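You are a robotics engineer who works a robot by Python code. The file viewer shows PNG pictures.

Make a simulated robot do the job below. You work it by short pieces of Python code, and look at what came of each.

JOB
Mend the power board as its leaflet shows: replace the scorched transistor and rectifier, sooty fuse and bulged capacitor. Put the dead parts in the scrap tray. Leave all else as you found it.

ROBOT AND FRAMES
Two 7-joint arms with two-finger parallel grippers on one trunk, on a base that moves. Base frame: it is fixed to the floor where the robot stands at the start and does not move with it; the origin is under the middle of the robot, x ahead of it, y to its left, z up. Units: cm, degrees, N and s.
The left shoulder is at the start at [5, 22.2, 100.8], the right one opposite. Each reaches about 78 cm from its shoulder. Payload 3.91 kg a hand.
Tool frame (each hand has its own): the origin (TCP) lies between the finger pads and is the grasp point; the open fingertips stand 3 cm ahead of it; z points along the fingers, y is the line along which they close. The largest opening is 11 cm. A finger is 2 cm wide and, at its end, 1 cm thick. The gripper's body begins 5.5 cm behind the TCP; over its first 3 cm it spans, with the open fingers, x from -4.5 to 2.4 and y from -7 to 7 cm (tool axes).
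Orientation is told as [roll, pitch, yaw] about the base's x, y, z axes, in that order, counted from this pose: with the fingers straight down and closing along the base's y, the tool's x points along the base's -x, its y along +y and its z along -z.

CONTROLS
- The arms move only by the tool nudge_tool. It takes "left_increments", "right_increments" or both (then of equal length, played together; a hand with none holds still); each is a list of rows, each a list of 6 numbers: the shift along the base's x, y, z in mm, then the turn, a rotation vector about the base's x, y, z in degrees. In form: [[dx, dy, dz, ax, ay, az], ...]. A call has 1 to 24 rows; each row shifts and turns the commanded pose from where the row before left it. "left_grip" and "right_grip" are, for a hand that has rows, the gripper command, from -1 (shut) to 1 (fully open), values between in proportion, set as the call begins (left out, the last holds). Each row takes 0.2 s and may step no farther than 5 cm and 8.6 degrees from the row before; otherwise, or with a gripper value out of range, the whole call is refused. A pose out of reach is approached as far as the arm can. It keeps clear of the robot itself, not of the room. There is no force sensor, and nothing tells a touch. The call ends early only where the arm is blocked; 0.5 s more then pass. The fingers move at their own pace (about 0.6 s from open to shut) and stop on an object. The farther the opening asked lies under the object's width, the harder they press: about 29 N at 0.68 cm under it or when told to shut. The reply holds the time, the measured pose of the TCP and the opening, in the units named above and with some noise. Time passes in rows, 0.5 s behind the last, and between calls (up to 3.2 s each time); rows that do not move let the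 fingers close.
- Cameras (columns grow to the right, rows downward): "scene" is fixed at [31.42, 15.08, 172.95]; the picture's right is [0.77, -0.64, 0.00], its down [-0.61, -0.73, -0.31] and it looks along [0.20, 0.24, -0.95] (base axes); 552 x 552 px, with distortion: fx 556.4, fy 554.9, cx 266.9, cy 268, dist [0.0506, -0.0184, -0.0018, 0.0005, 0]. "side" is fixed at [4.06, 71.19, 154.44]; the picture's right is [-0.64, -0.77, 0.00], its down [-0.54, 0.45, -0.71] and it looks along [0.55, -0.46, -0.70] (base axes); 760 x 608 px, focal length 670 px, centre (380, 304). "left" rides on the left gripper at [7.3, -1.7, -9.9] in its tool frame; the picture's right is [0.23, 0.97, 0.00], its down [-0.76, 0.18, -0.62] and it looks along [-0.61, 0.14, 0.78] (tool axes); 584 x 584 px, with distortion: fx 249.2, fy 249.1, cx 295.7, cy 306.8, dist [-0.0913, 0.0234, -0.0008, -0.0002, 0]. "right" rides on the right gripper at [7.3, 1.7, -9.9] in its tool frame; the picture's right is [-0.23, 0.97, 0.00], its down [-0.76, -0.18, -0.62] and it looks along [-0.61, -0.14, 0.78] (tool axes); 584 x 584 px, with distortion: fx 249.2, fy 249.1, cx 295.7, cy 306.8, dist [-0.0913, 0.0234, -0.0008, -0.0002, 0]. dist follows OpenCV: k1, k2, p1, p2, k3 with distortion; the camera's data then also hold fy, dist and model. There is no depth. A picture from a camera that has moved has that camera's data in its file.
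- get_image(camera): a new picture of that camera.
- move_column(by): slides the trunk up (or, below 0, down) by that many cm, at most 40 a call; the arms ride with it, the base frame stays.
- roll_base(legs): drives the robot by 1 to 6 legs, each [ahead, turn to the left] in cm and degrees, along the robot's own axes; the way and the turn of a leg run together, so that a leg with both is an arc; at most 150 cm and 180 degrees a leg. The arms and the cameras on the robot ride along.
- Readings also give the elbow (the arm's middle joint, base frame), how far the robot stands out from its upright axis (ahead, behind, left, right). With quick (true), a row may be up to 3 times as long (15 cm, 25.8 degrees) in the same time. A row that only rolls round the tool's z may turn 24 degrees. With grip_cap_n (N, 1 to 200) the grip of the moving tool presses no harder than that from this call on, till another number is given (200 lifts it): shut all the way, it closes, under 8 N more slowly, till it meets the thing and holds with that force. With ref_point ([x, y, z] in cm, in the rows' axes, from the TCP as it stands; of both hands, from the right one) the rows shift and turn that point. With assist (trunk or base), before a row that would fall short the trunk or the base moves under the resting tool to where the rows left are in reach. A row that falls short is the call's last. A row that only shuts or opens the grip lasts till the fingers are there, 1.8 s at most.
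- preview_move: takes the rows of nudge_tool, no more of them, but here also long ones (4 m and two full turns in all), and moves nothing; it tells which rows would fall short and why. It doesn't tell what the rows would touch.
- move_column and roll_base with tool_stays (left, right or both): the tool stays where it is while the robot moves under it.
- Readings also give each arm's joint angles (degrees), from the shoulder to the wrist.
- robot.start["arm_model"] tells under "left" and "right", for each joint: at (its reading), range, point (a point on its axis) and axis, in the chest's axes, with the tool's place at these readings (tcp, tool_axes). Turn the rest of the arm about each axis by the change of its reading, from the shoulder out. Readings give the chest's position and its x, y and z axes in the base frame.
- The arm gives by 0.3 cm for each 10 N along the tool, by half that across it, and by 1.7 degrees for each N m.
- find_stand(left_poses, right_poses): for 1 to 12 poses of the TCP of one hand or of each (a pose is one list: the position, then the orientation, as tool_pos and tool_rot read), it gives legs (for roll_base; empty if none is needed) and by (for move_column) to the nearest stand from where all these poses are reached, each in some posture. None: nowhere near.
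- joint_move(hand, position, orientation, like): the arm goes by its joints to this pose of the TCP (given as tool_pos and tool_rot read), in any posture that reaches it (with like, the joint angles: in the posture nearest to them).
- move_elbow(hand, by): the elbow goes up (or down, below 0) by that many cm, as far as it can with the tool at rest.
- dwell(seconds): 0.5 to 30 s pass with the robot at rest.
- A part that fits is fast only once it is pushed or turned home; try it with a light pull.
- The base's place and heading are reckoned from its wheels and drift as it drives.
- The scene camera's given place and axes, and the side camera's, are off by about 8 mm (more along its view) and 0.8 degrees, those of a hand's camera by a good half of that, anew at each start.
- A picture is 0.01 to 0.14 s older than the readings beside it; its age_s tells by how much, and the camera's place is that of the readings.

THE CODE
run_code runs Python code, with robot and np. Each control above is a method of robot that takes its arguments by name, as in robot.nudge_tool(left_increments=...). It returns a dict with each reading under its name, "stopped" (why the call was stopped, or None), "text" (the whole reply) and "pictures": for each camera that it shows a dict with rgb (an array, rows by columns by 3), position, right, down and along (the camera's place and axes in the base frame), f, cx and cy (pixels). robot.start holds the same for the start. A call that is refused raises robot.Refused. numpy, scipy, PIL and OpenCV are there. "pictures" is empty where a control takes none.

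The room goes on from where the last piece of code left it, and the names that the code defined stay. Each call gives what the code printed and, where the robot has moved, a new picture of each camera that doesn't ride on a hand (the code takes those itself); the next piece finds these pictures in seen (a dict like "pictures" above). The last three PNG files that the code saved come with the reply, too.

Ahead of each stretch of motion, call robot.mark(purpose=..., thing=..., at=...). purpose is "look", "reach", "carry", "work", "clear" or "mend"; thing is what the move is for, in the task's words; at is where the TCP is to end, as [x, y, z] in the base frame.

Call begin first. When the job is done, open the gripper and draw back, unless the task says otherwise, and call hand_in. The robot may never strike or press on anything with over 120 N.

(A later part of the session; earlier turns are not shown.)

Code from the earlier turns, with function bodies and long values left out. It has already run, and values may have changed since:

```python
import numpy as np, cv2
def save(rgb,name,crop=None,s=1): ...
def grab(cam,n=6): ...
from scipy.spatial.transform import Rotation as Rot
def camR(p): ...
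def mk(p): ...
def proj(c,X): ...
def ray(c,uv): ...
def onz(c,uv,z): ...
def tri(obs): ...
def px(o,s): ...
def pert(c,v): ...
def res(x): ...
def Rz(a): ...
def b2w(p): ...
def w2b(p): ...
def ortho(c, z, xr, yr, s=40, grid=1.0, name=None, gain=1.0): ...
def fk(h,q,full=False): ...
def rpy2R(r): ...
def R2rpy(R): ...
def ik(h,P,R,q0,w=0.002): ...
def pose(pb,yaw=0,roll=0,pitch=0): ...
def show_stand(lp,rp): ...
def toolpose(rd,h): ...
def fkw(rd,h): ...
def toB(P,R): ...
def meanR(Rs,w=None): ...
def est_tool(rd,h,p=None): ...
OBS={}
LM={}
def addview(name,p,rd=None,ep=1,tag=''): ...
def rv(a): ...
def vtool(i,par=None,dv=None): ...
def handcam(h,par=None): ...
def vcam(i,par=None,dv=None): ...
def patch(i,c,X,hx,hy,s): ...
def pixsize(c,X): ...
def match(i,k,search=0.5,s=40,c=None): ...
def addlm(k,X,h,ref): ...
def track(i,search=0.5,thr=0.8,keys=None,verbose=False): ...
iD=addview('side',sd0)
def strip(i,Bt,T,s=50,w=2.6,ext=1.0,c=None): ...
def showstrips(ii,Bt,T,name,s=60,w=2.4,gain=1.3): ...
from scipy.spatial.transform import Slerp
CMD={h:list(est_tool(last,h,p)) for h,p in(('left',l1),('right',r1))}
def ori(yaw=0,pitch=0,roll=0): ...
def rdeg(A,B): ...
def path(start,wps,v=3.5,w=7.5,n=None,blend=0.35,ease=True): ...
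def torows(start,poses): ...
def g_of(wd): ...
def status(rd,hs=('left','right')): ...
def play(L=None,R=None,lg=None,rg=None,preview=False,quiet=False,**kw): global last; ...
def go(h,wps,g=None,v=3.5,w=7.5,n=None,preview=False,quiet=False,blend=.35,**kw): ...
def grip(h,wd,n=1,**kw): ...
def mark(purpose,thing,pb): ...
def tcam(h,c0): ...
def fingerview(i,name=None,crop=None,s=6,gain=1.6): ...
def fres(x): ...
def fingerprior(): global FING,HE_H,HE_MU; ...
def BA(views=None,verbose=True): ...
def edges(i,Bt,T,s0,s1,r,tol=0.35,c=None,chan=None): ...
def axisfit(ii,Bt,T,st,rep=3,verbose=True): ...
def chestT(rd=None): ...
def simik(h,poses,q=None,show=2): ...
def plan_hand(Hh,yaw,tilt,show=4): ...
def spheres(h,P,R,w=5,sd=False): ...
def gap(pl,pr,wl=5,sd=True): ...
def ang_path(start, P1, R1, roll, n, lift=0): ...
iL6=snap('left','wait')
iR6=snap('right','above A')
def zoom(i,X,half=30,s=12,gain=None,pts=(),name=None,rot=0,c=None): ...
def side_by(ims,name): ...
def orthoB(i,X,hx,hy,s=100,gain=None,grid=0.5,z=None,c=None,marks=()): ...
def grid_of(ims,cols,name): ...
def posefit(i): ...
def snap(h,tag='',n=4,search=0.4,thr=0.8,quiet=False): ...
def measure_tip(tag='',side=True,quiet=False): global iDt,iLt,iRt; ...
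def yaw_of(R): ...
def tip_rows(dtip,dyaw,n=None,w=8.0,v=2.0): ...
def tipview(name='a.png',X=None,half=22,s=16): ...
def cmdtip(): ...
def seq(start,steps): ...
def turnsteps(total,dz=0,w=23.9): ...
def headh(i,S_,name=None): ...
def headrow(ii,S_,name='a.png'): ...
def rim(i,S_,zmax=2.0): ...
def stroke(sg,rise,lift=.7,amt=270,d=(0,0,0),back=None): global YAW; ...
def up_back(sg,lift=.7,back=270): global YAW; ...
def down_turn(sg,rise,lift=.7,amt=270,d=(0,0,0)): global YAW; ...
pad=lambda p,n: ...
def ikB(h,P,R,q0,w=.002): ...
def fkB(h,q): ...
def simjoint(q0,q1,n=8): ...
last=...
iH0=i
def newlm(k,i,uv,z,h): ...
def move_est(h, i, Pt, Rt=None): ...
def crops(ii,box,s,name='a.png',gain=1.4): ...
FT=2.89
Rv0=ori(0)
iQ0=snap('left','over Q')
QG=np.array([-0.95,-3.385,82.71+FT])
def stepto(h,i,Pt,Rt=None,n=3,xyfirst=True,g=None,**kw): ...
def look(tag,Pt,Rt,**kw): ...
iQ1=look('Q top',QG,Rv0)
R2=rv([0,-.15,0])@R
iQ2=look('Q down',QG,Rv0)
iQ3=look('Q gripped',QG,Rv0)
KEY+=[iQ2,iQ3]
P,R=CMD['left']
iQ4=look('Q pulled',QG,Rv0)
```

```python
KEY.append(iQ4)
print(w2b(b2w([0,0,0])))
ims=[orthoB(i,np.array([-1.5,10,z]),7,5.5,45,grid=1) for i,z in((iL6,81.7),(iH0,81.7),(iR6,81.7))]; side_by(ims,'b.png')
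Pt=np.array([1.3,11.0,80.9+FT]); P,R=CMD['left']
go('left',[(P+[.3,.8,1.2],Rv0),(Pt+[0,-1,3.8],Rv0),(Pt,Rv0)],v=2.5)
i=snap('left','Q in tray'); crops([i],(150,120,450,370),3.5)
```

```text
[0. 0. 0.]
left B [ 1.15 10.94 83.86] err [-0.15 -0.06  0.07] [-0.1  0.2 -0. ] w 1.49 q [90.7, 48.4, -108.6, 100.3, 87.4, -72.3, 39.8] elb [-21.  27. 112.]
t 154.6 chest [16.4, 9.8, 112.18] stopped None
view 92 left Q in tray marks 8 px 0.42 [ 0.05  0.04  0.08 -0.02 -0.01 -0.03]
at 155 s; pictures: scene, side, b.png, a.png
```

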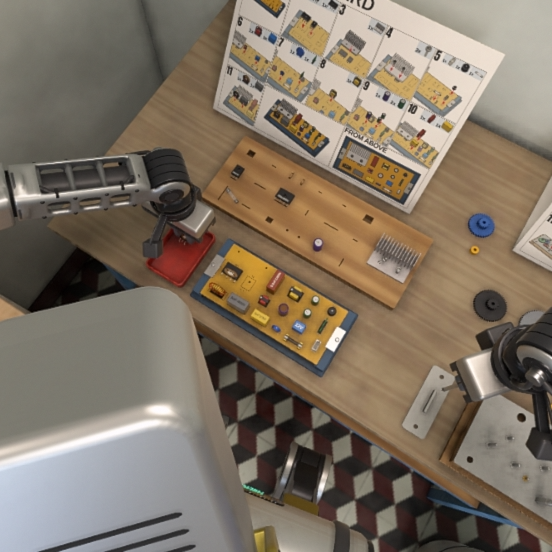

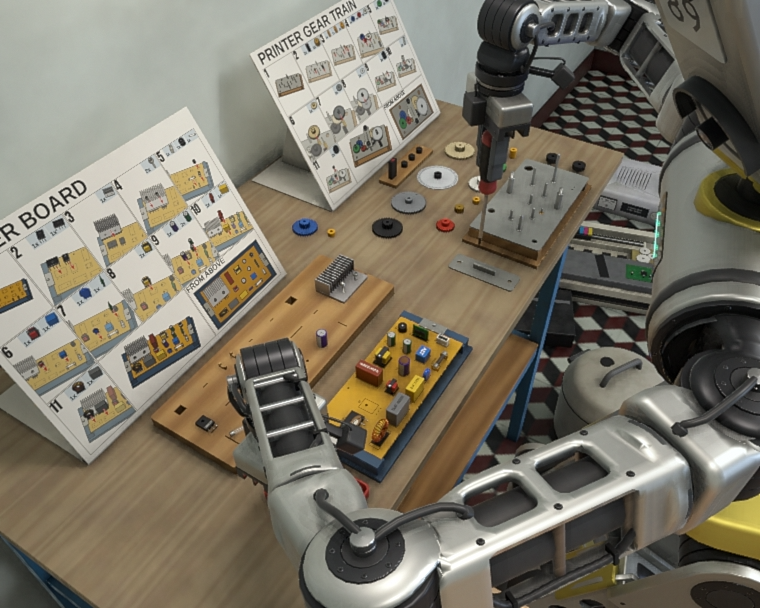

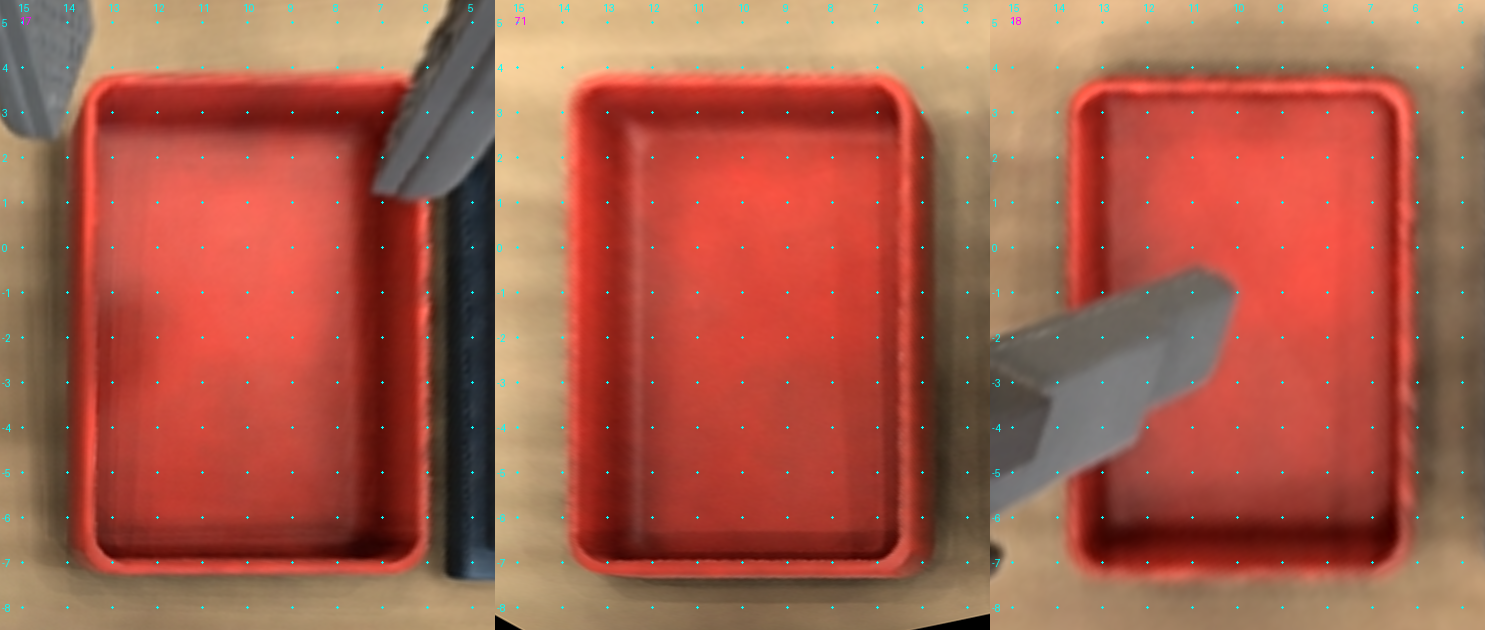

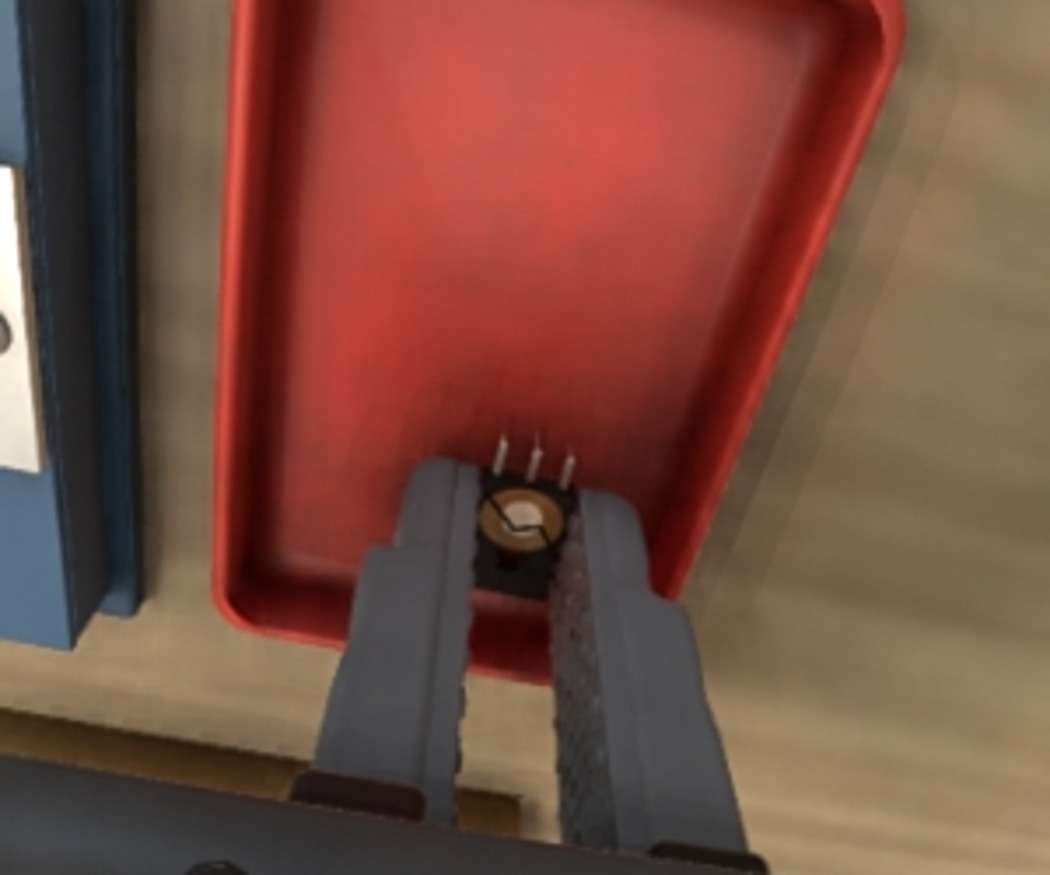

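```python
LM['oQ']['on']=False
mark('clear','scorched transistor',Pt+[0,0,3])
grip('left',2.1,quiet=True)
BG=np.array([-0.62,0.02,82.85+FT])
mark('reach','scorched rectifier',BG)
P,R=CMD['left']
go('left',[(P+[0,0,2.2],R)],v=1.5,quiet=True)
P,R=CMD['left']
go('left',[(P+[-.3,-1,1.8],Rv0),(BG+[0,1,2.2],Rv0),(BG+[0.02,0.02,.65],Rv0)],g=3.35,v=2.3,quiet=True)
iB0=look('over B',BG,Rv0); crops([iB0],(200,170,440,340),6)
```

```text
view 93 left over B marks 15 px 0.12 [0.   0.04 0.01 0.04 0.01 0.02]
  tips off [-0.024 -0.074  0.647] rot [0.06 0.19 0.02] tcp-cmd [-0.03 -0.1  -0.  ] w 3.37 chest z 112.01
at 158 s; pictures: scene, side, a.png
```

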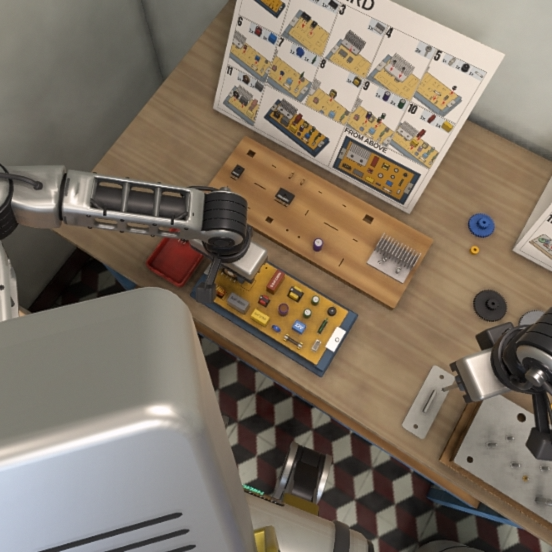

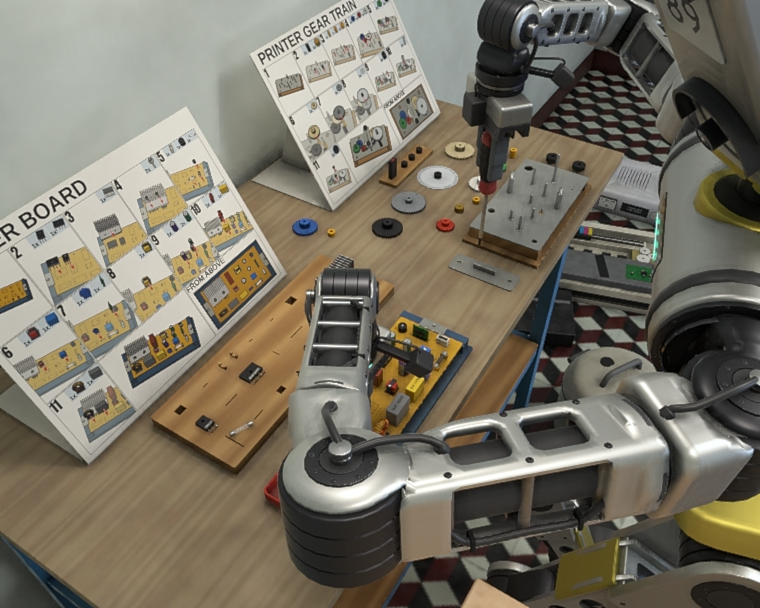

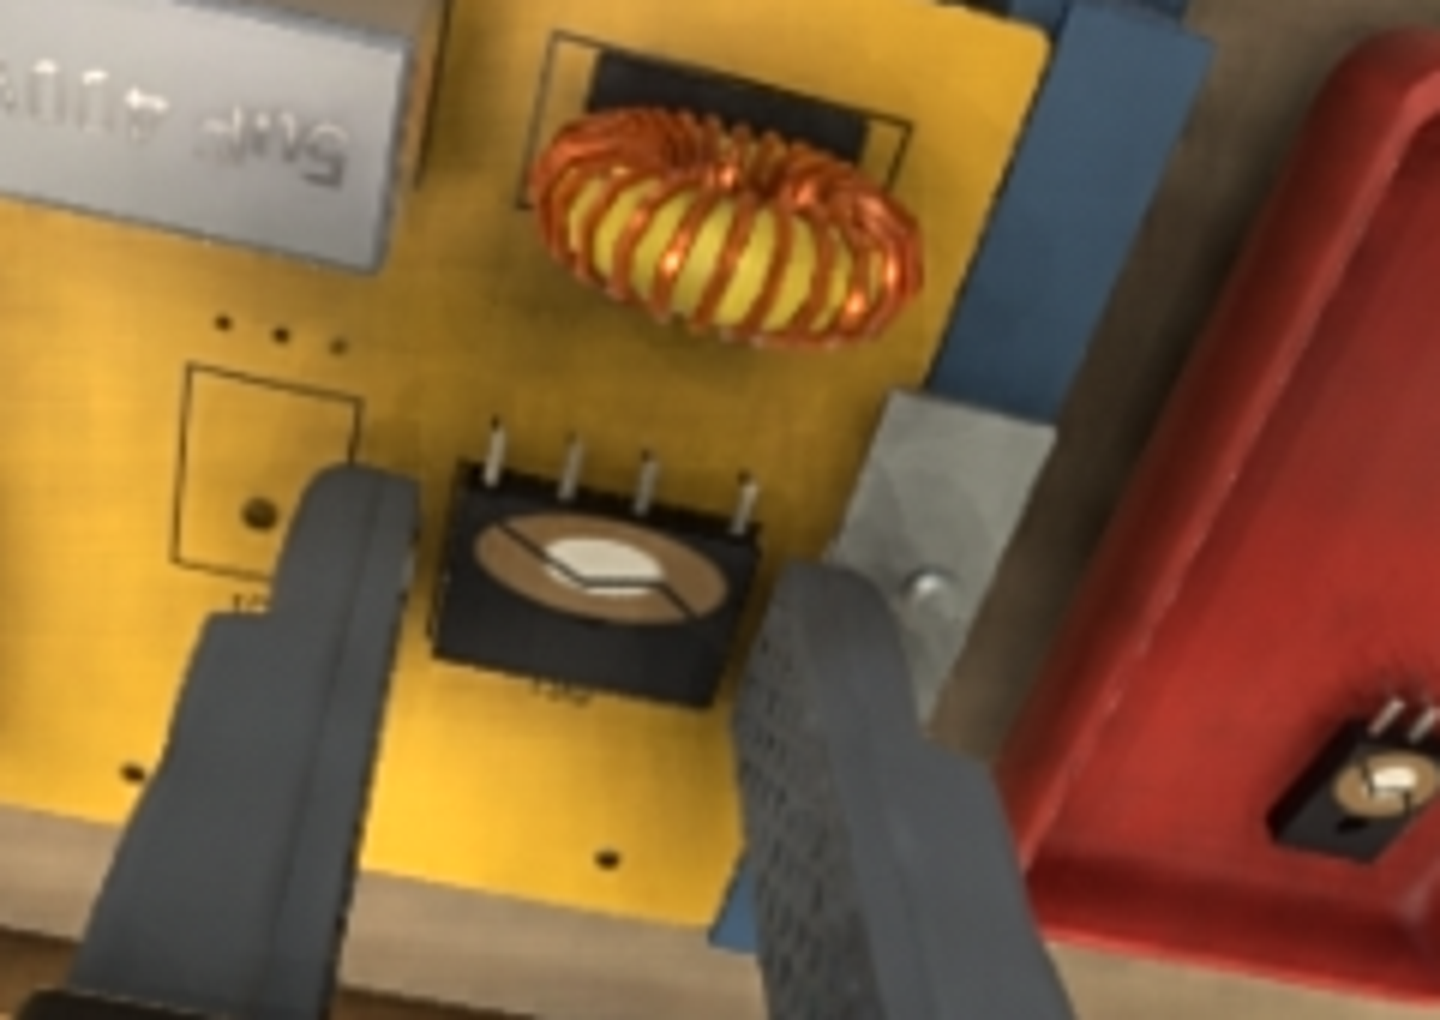

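```python
FB=px((200,170),6); KEY.append(iB0)
for k,uv,z,h in[('qh',(280,334),82.62,(.2,.75)),('qc1',(191,366),82.62,(.2,.25)),('qc2',(360,399),82.62,(.2,.2)),('qs',(259,514),82.62,(.3,.28))]: newlm(k,iB0,FB(*uv),z,h)
print({k:LM[k]['X'].round(2).tolist() for k in('qh','qc1','qc2','qs')})
P,R=CMD['left']
play(L=[(P+[.02,.04,-z],R) for z in(.2,.45,.67)],quiet=True)
iB1=look('B down',BG,Rv0)
grip('left',0)
iB2=look('B gripped',BG,Rv0); crops([iB1,iB2],(245,215,365,320),6)
```

```text
{'qh': [-2.37, -3.39, 82.62], 'qc1': [-1.87, -4.19, 82.62], 'qc2': [-1.89, -2.57, 82.62], 'qs': [-0.46, -3.39, 82.62]}
view 94 left B down marks 18 px 0.12 [-0.03 -0.02  0.01  0.01  0.01  0.04]
  tips off [0.011 0.049 0.16 ] rot [0.15 0.11 0.04] tcp-cmd [-0.02 -0.02  0.18] w 3.37 chest z 112.02
left B [-0.52  0.1  85.9 ] err [0.06 0.02 0.18] [ 0.2 -0.1  0. ] w 2.89 q [92.0, 36.4, -106.3, 108.7, 86.5, -75.4, 60.2] elb [-16.  23. 112.]
t 159.5 chest [16.45, 9.78, 112.01] stopped None
view 95 left B gripped marks 19 px 0.13 [-0.02 -0.03  0.05  0.05  0.02  0.05]
  tips off [0.043 0.059 0.147] rot [ 0.31 -0.01  0.09] tcp-cmd [ 0.   -0.02  0.17] w 2.89 chest z 112.01
at 160 s; pictures: scene, side, a.png
```

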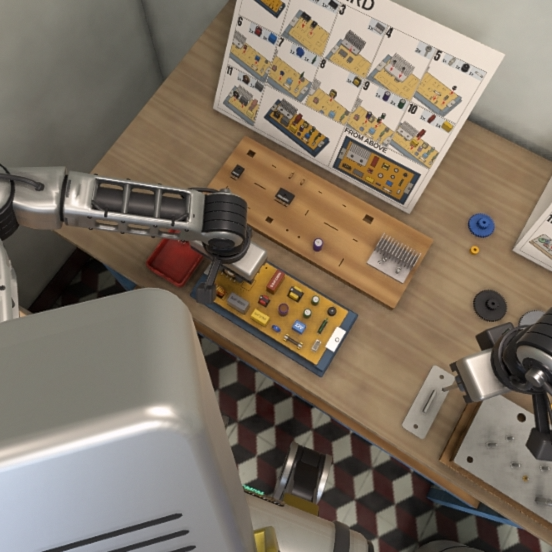

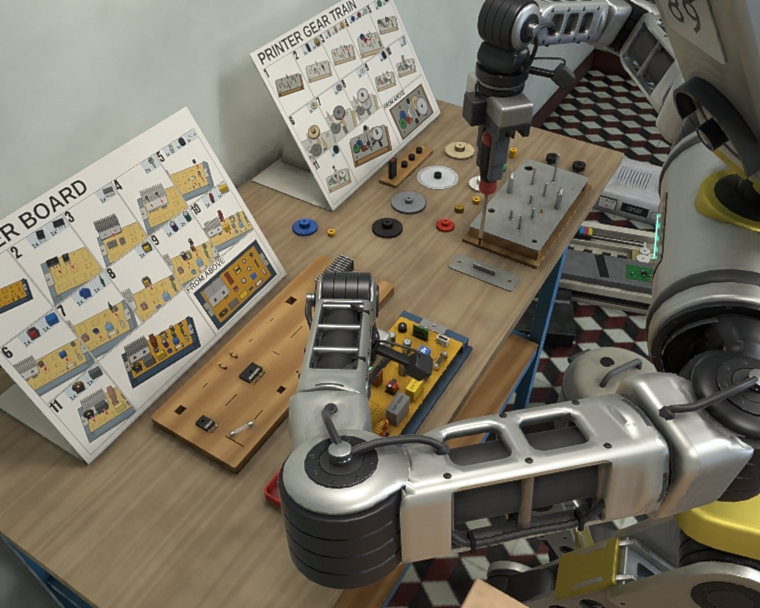

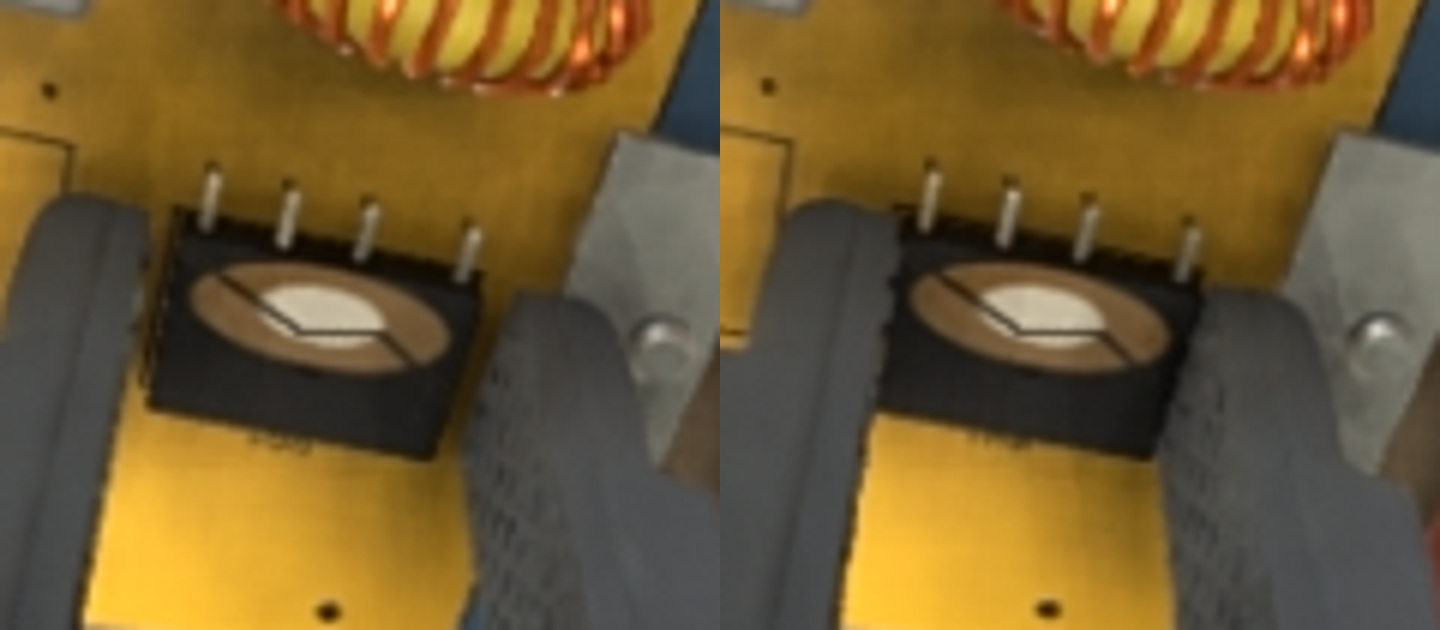

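```python
KEY+=[iB1,iB2]
mark('carry','scorched rectifier',[-2,10,81+FT])
P,R=CMD['left']; play(L=[(P+[0,0,z],R) for z in(.25,.45,.7,1.0,1.4)],quiet=True)
iB3=look('B pulled',BG,Rv0); crops([iB2,iB3],(245,205,365,320),6)
```

```text
view 96 left B pulled marks 18 px 0.11 [0.04 0.02 0.05 0.03 0.01 0.04]
  tips off [0.035 0.098 1.306] rot [0.13 0.07 0.01] tcp-cmd [-0.    0.03 -0.07] w 2.89 chest z 112.01
at 161 s; pictures: scene, side, a.png
```

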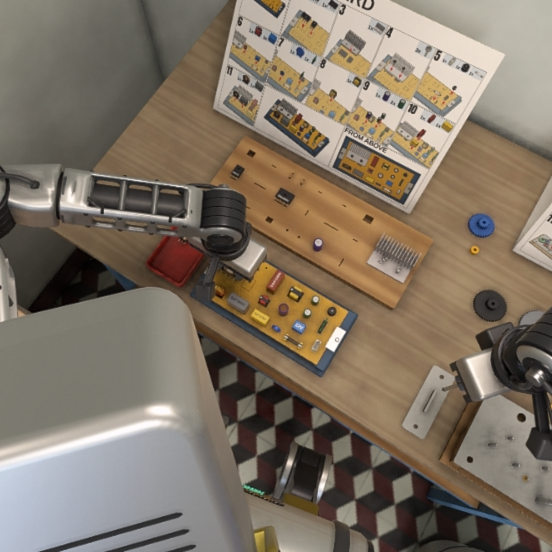

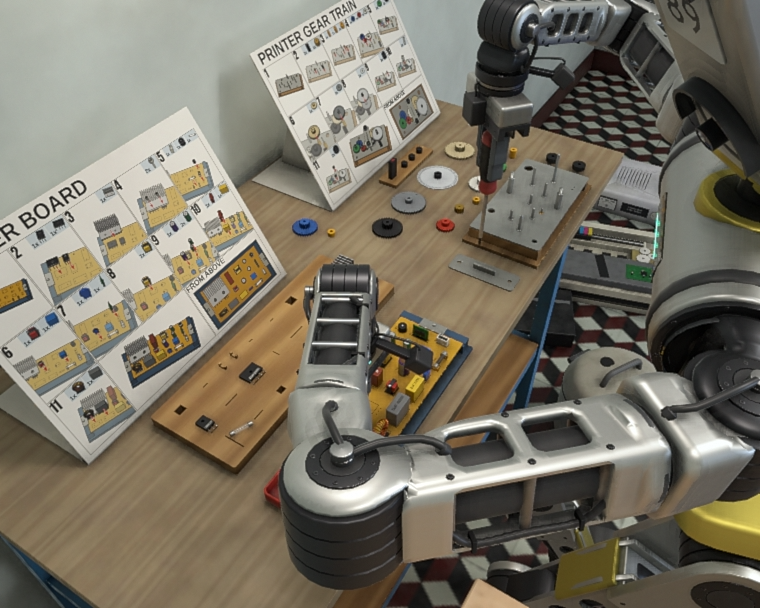

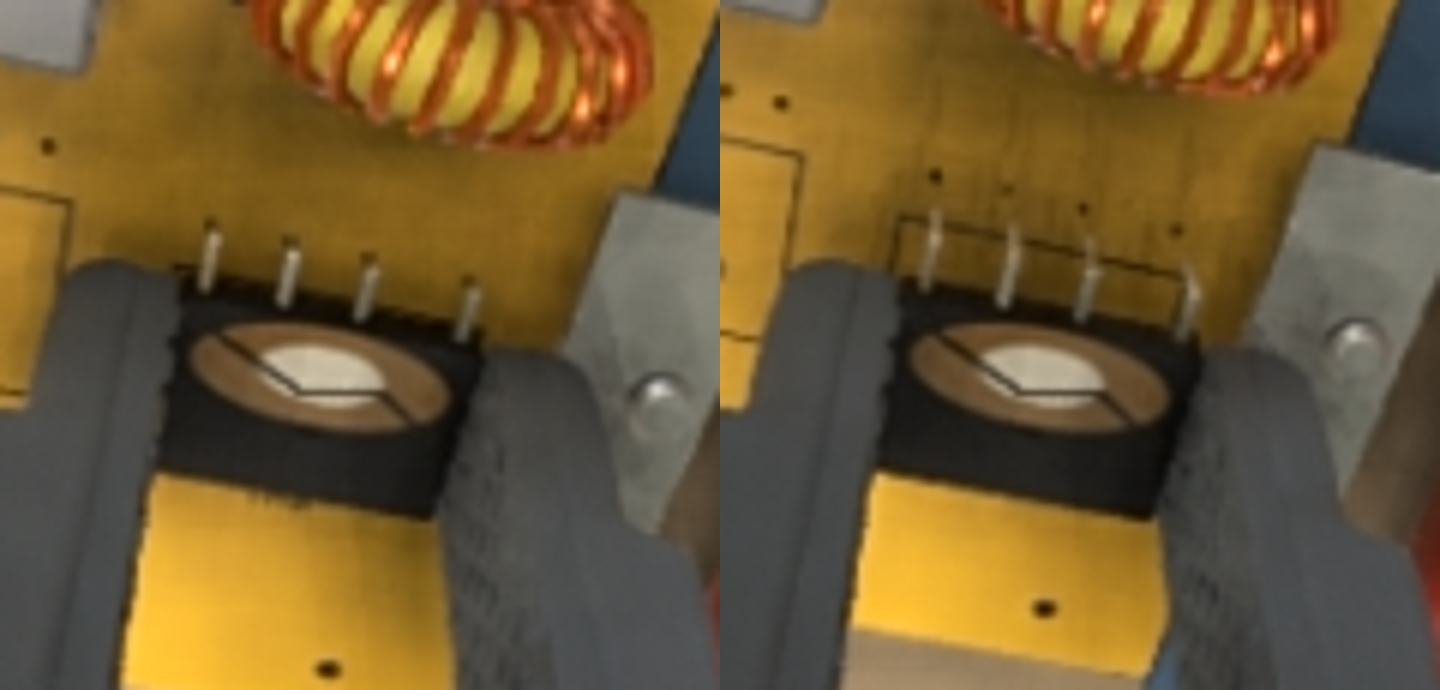

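```python
KEY.append(iB3); LM['oB']['on']=False
newlm('bh',iB3,proj(vcam(iB3),[-1.94,0,82.62])[0],82.62,(.13,1.45)); LM['bh']['on']=False
Pt=np.array([-2.2,10.0,81.2+FT]); P,R=CMD['left']
go('left',[(P+[0,1.2,1.0],Rv0),(Pt+[0.3,-1,3.4],Rv0),(Pt,Rv0)],v=2.5)
i=snap('left','B in tray'); crops([i],(150,120,450,370),3)
ims=[orthoB(i,np.array([16.2,0,82.21]),2,2.2,85) for i in(18,9,iH0,iD)]+[orthoB(i,np.array([16.2,9.85,82.25]),2,2.2,85) for i in(25,9,7,iD)]; grid_of(ims,4,'b.png')
```

```text
left B [-2.23  9.95 84.12] err [-0.03 -0.05  0.03] [ 0.1  0.1 -0.1] w 2.89 q [90.9, 52.7, -108.4, 109.7, 84.5, -73.3, 45.3] elb [-23.  28. 111.]
t 162.7 chest [16.46, 9.8, 111.96] stopped None
view 97 left B in tray marks 10 px 0.32 [ 0.   -0.01  0.04  0.03 -0.02  0.09]
at 163 s; pictures: scene, side, a.png, b.png
```

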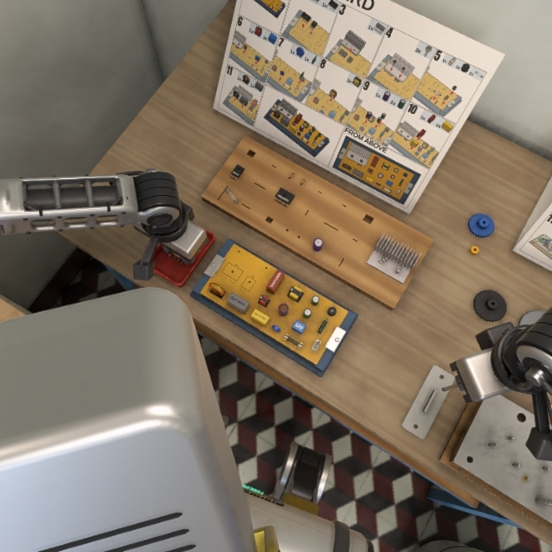

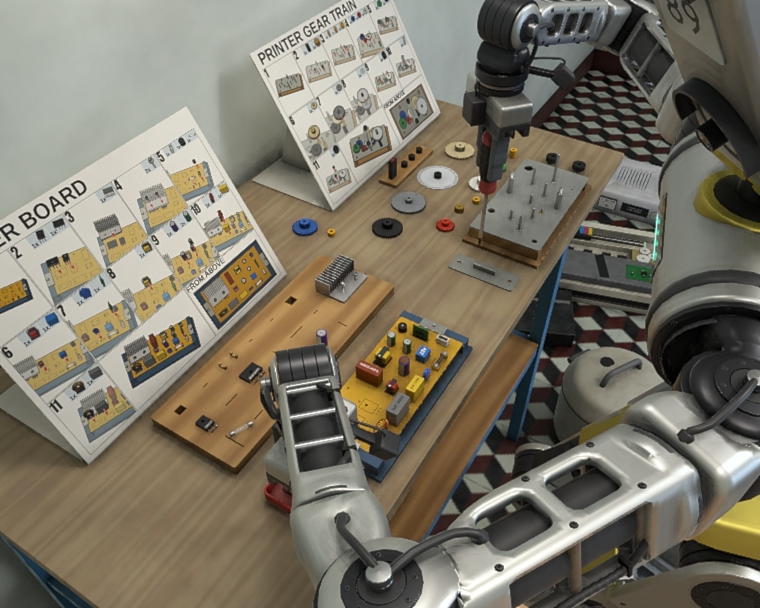

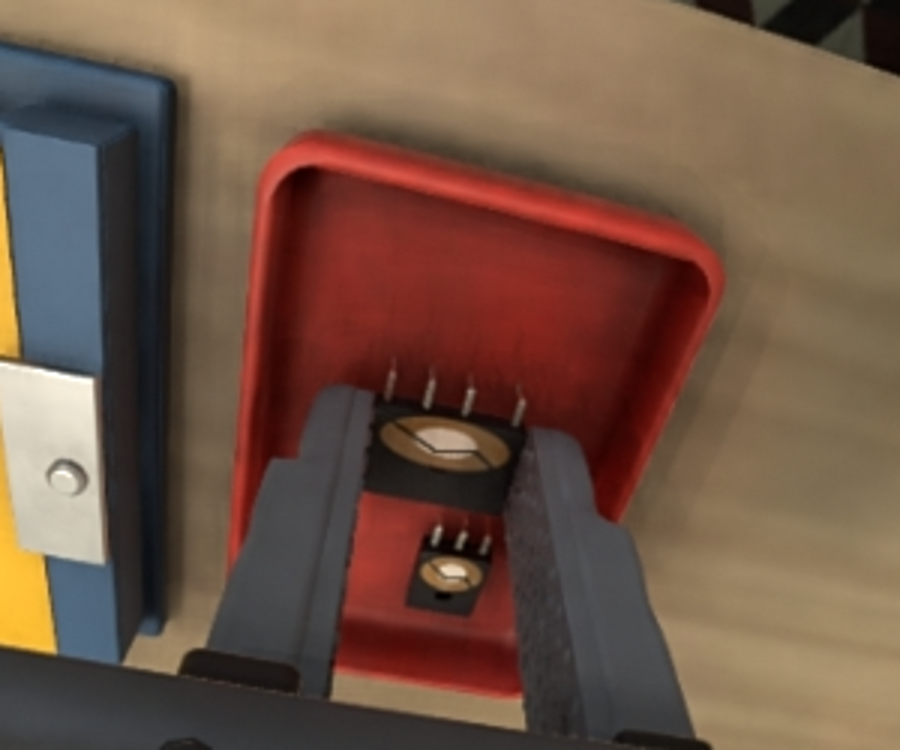

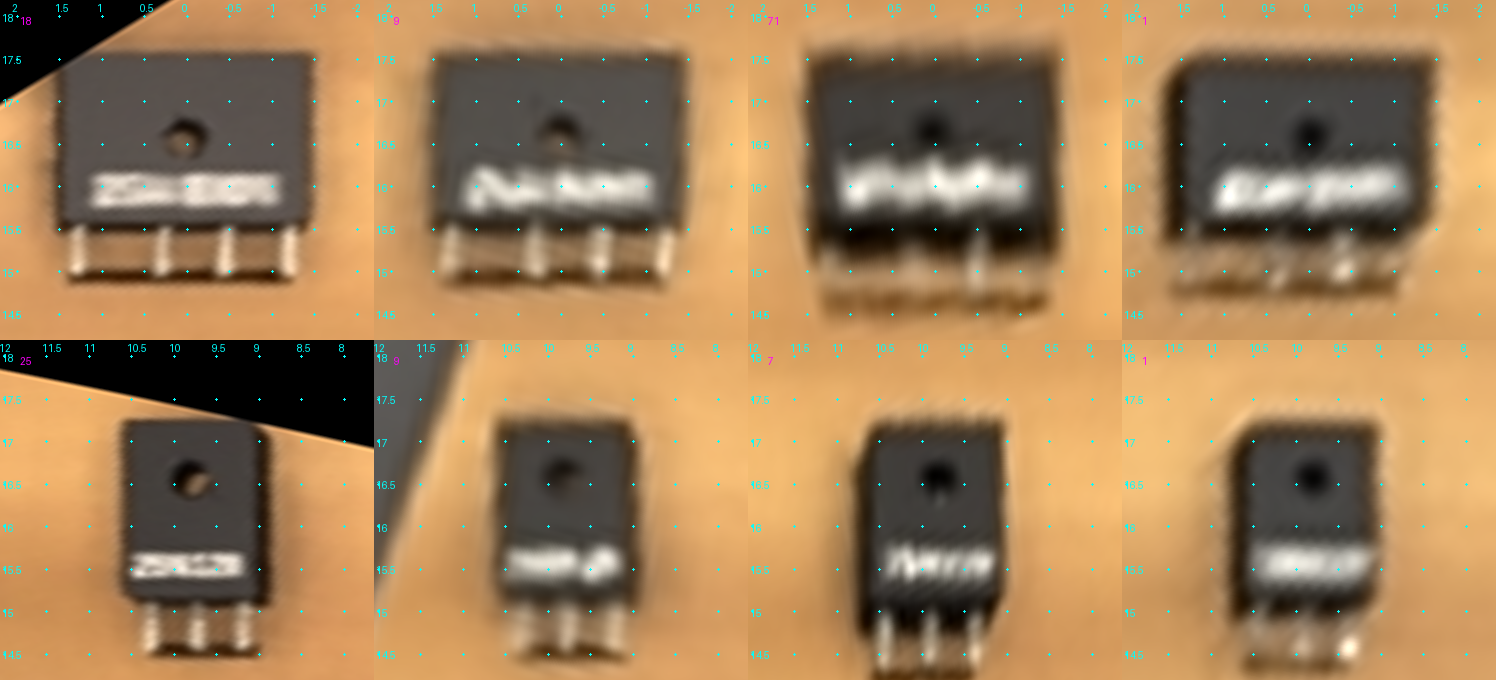

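```python
mark('clear','scorched rectifier',Pt+[0,0,3])
grip('left',3.5,quiet=True)
NB=np.array([16.58-.137,0.04,81.75+.39+FT])
mark('reach','new rectifier',NB)
P,R=CMD['left']
go('left',[(P+[0,0,3.2],Rv0),(NB+[-2,1,2.8],Rv0),(NB+[0,0,.9],Rv0)],v=3,quiet=True)
iN0=look('over new B',NB,Rv0); status(last,['left']); crops([iN0],(100,100,500,400),3.6)
```

```text
view 98 left over new B marks 12 px 0.15 [ 0.07 -0.04  0.01  0.07 -0.04  0.09]
  tips off [-0.135 -0.039  0.996] rot [0.15 0.2  0.05] tcp-cmd [-0.12 -0.05  0.1 ] w 3.48 chest z 112.31
left B [16.21  0.04 86.09] err [-0.23 -0.    0.16] [ 0.1  0.2 -0. ] w 3.48 q [87.1, 11.5, -100.9, 53.6, 94.6, -79.3, 29.6] elb [ -9.  12. 110.]
t 165.7 chest [16.48, 9.79, 112.31] stopped None
at 166 s; pictures: scene, side, a.png
```

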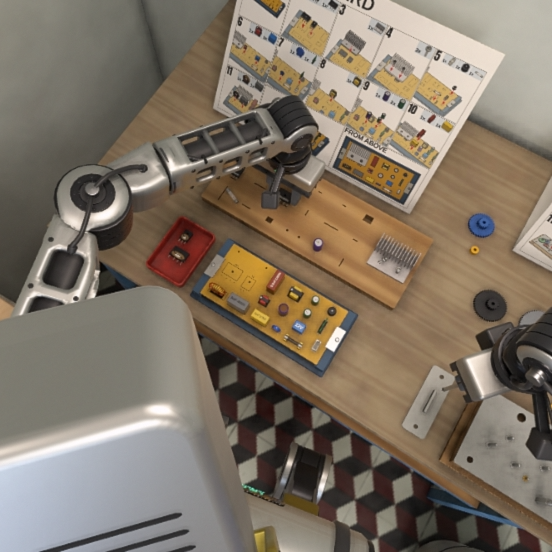

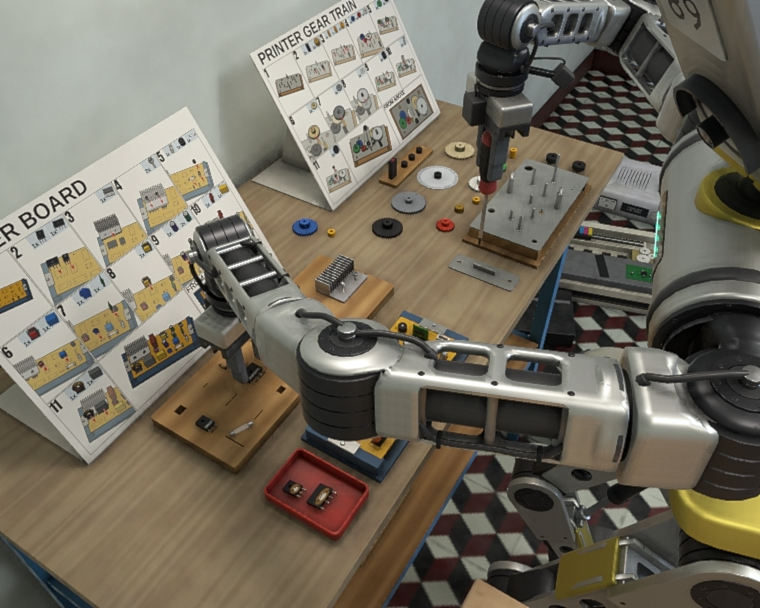

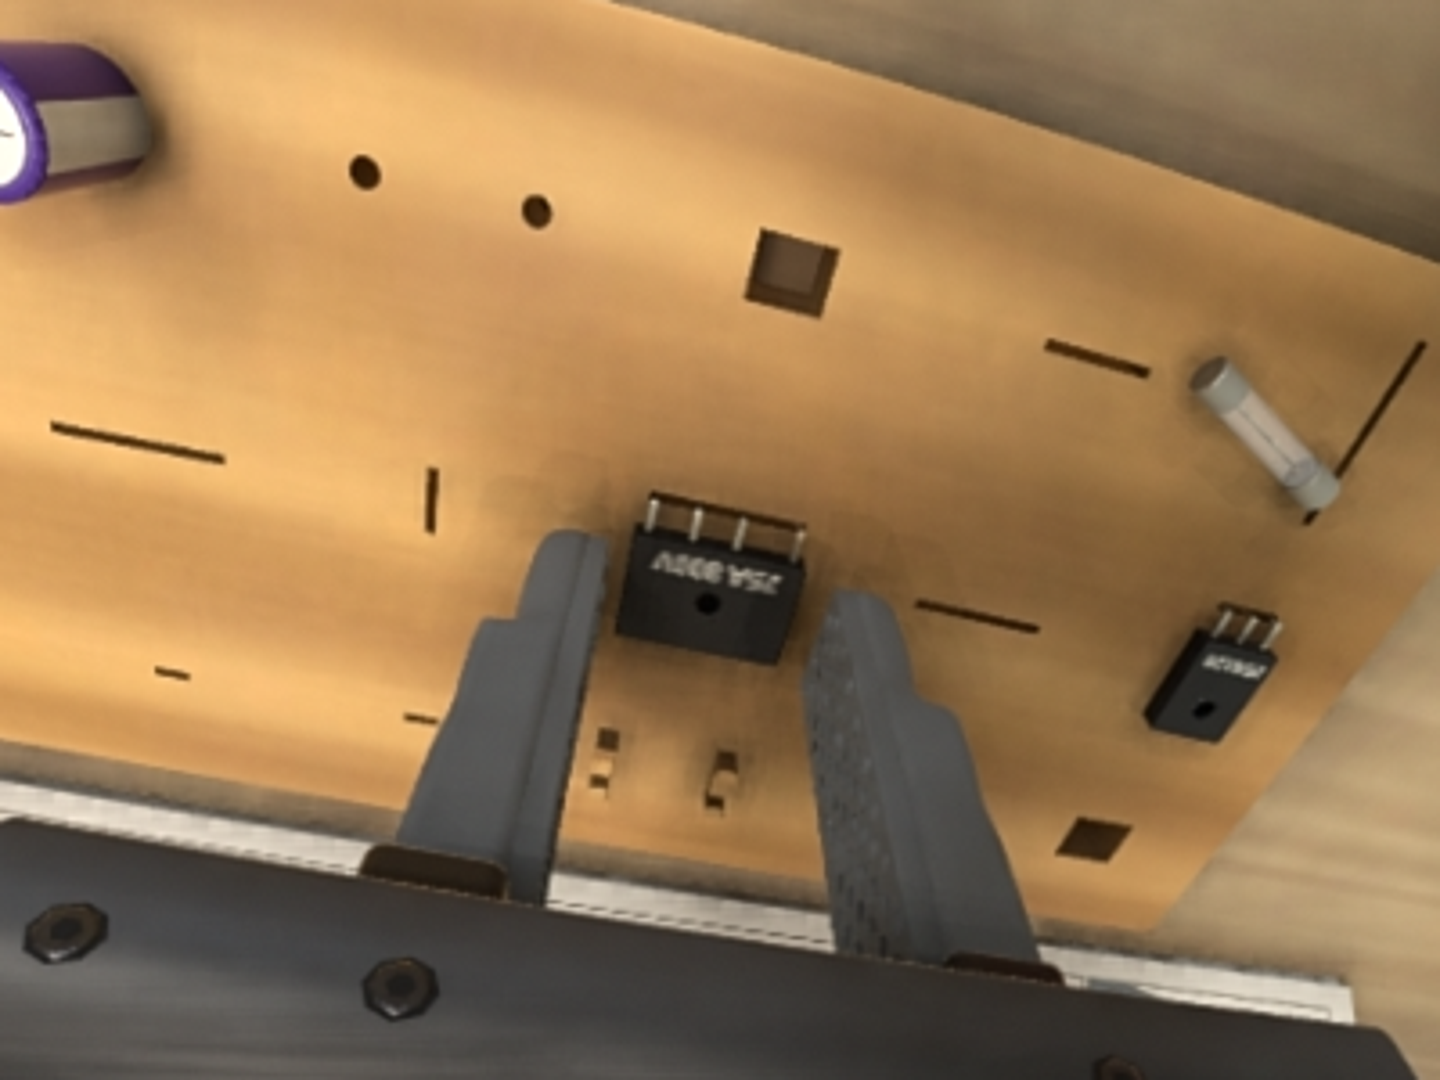

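```python
F36=px((100,100),3.6); KEY.append(iN0)
for k,uv,z,h in[('hA2',(537,211),81.75,(.4,.4)),('hB2',(365,172),81.75,(.4,.4)),('s5b',(1097,359),81.75,(.25,1.1)),('s1b',(978,616),81.75,(.25,1.45)),('s2b',(432,499),81.75,(.85,.25)),('s3b',(137,442),81.75,(.25,1.65)),('sq2b',(1094,838),81.75,(.8,.85)),('s7b',(1405,372),81.75,(.8,.25))]:
    newlm(k,iN0,F36(*uv),z,h)
nk=['hA2','hB2','s5b','s1b','s2b','s3b','sq2b','s7b']
for k in('sq1','holeA','holeB','s5','s1','s2','s3','sq2','s7'): LM[k]['on']=False
for rep in range(2):
    print([track(i,.25,.85,keys=nk) for i in KEY]); BA(KEY,verbose=1 if rep else False)
print({k:(LM[k]['X'].round(2).tolist(),sum((i,k) in OBS for i in KEY)) for k in nk+['qh','qs','qc1','ph1','ph2']})
c=vcam(iN0); print('hole',onz(c,F36(707,603),82.21),'corners',onz(c,F36(617,633),82.21),onz(c,F36(777,664),82.21), 'Q hole',onz(c,F36(1204,709),82.25))
print(vtool(iN0)[0]-NB)
stepto('left',iN0,NB+[-.05,0,.25],Rv0)
iN1=look('new B',NB,Rv0)
```

```text
[8, 8, 6, 3, 5, 6, 2, 3, 6, 5, 6, 4, 3, 6, 4, 6, 4, 4, 7, 7, 7, 7, 8, 6, 8, 7, 4, 4, 4, 4, 1, 1, 2, 0, 0, 0, 0, 0, 0, 0, 0, 0]
[8, 8, 6, 3, 5, 6, 2, 3, 6, 5, 6, 4, 3, 6, 4, 6, 4, 4, 7, 7, 7, 7, 8, 6, 8, 7, 4, 4, 4, 4, 1, 1, 2, 0, 0, 0, 0, 0, 0, 0, 0, 0]
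left [-0.01  0.02  0.04  0.3  -0.18  0.02] sd [0.02 0.01 0.04 0.03 0.04 0.04]
right [ 0.28  0.02  0.3   0.03 -0.34  0.18] sd [0.02 0.01 0.04 0.03 0.03 0.04]
98 left over new B 20 med px 0.08 [ 0.07 -0.03  0.    0.07 -0.06  0.07]
{'hA2': ([11.26, -3.68, 81.76], 27), 'hB2': ([11.27, -6.08, 81.76], 29), 's5b': ([11.27, 4.88, 81.76], 23), 's1b': ([15.95, 4.95, 81.77], 16), 's2b': ([15.94, -4.88, 81.75], 24), 's3b': ([15.96, -9.79, 81.75], 18), 'sq2b': ([20.63, 9.82, 81.75], 19), 's7b': ([10.14, 9.84, 81.76], 18), 'qh': ([-2.34, -3.4, 82.55], 4), 'qs': ([-0.5, -3.38, 82.7], 4), 'qc1': ([-1.84, -4.2, 82.55], 4), 'ph1': ([3.15, 1.09, 82.62], 5), 'ph2': ([3.15, -4.5, 82.62], 3)}
hole [16.59150023 -0.00266767 82.21      ] corners [17.54547154 -1.42183296 82.21      ] [17.52880586  1.52324312 82.21      ] Q hole [16.56413333  9.83909096 82.25      ]
[-0.12376907 -0.04302554  0.9900101 ]
view 99 left new B marks 12 px 0.11 [ 0.03 -0.07 -0.01  0.   -0.04 -0.01]
  tips off [0.052 0.09  0.089] rot [-0.27 -0.2   0.08] tcp-cmd [-0.03  0.06 -0.07] w 3.48 chest z 112.31
at 167 s; pictures: scene, side
```

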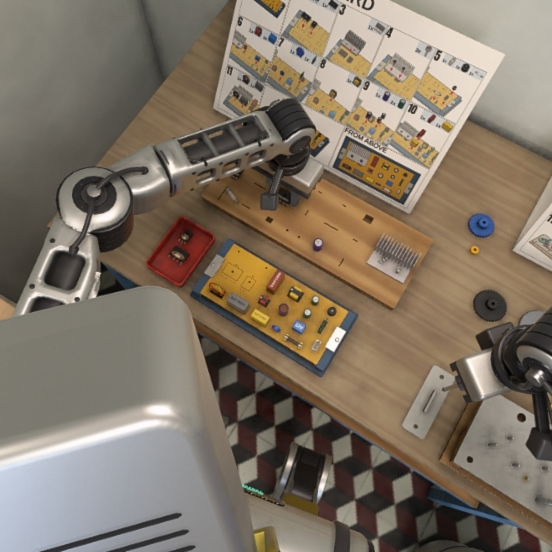

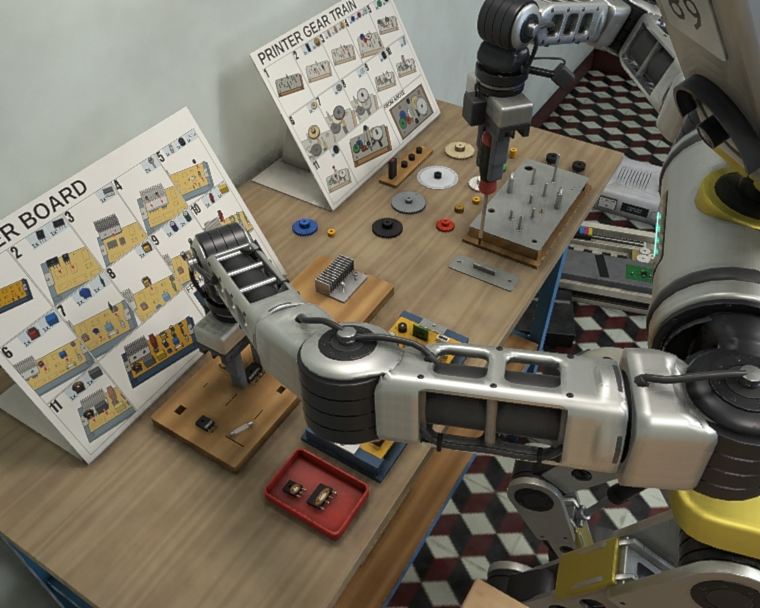

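```python
for k in('qh','qs','qc1','qc2','bh'):
    LM[k]['X']=onz(vcam(LM[k]['ref']),LM[k]['uv'],82.62)
stepto('left',iN1,NB+[0.01,.03,0],Rv0,n=1)
iN2=look('new B',NB,Rv0)
grip('left',0)
iN3=look('new B gripped',NB,Rv0); crops([iB2,iN3],(245,215,365,320),6)
```

```text
view 100 left new B marks 12 px 0.13 [ 0.02 -0.09  0.01  0.05 -0.05  0.02]
  tips off [0.008 0.08  0.066] rot [0.16 0.03 0.11] tcp-cmd [-0.03  0.1  -0.01] w 3.48 chest z 112.31
left B [16.51  0.12 85.13] err [0.02 0.11 0.03] [-0.   0.1  0.2] w 2.89 q [86.0, 11.0, -101.0, 52.4, 94.0, -78.4, 29.1] elb [ -9.  12. 110.]
t 168.0 chest [16.48, 9.79, 112.31] stopped None
view 101 left new B gripped marks 12 px 0.11 [ 0.   -0.04 -0.01  0.02 -0.04  0.01]
  tips off [0.023 0.043 0.061] rot [0.12 0.04 0.1 ] tcp-cmd [-0.02  0.07 -0.01] w 2.89 chest z 112.31
at 168 s; pictures: scene, side, a.png
```

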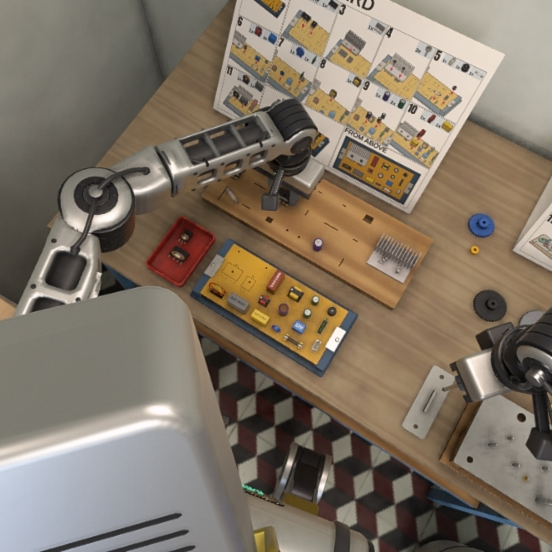

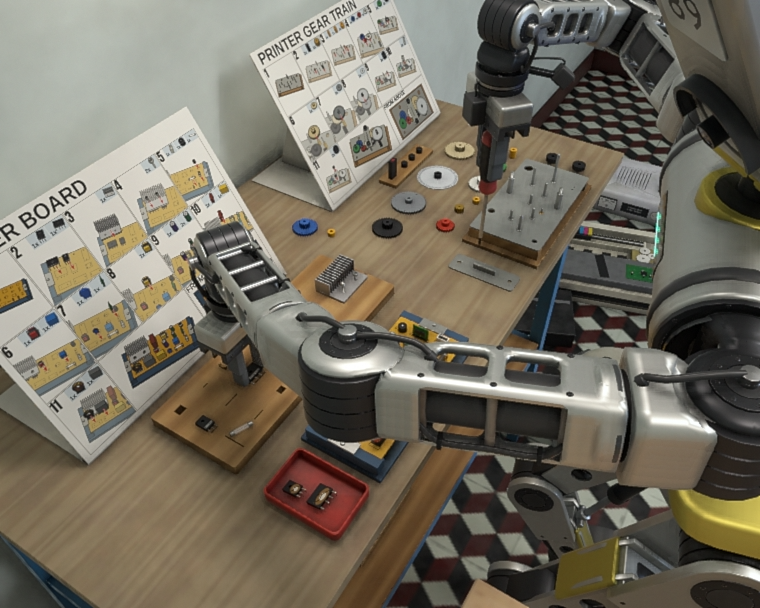

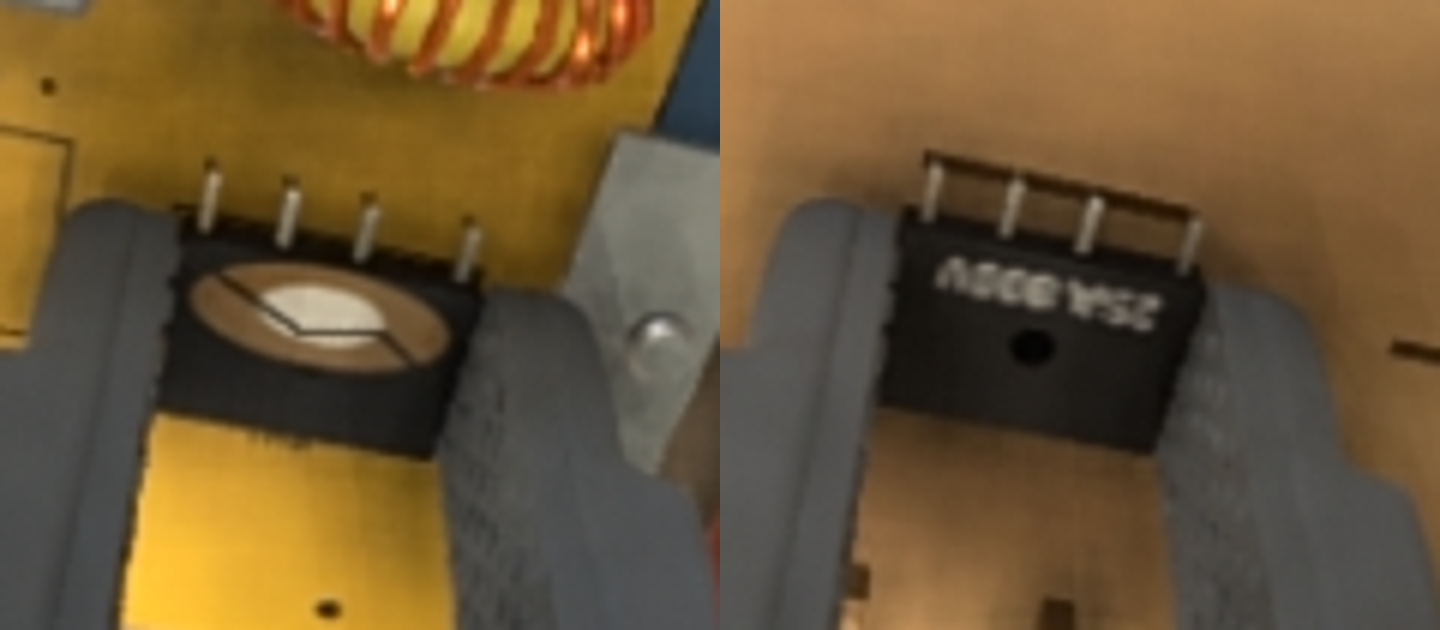

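```python
KEY.append(iN3)
mark('carry','new rectifier',vtool(iB2)[0])
P,R=CMD['left']; play(L=[(P+[0,0,z],R) for z in(.2,.5,.9,1.3)],quiet=True)
iN4=look('new B lifted',NB,Rv0); crops([iB3,iN3,iN4],(255,220,345,305),5.7)
```

```text
view 102 left new B lifted marks 12 px 0.09 [ 0.05  0.01 -0.04  0.05 -0.03  0.06]
  tips off [-0.045 -0.004  1.272] rot [0.17 0.03 0.07] tcp-cmd [-0.09  0.02 -0.1 ] w 2.89 chest z 112.31
at 169 s; pictures: scene, side, a.png
```

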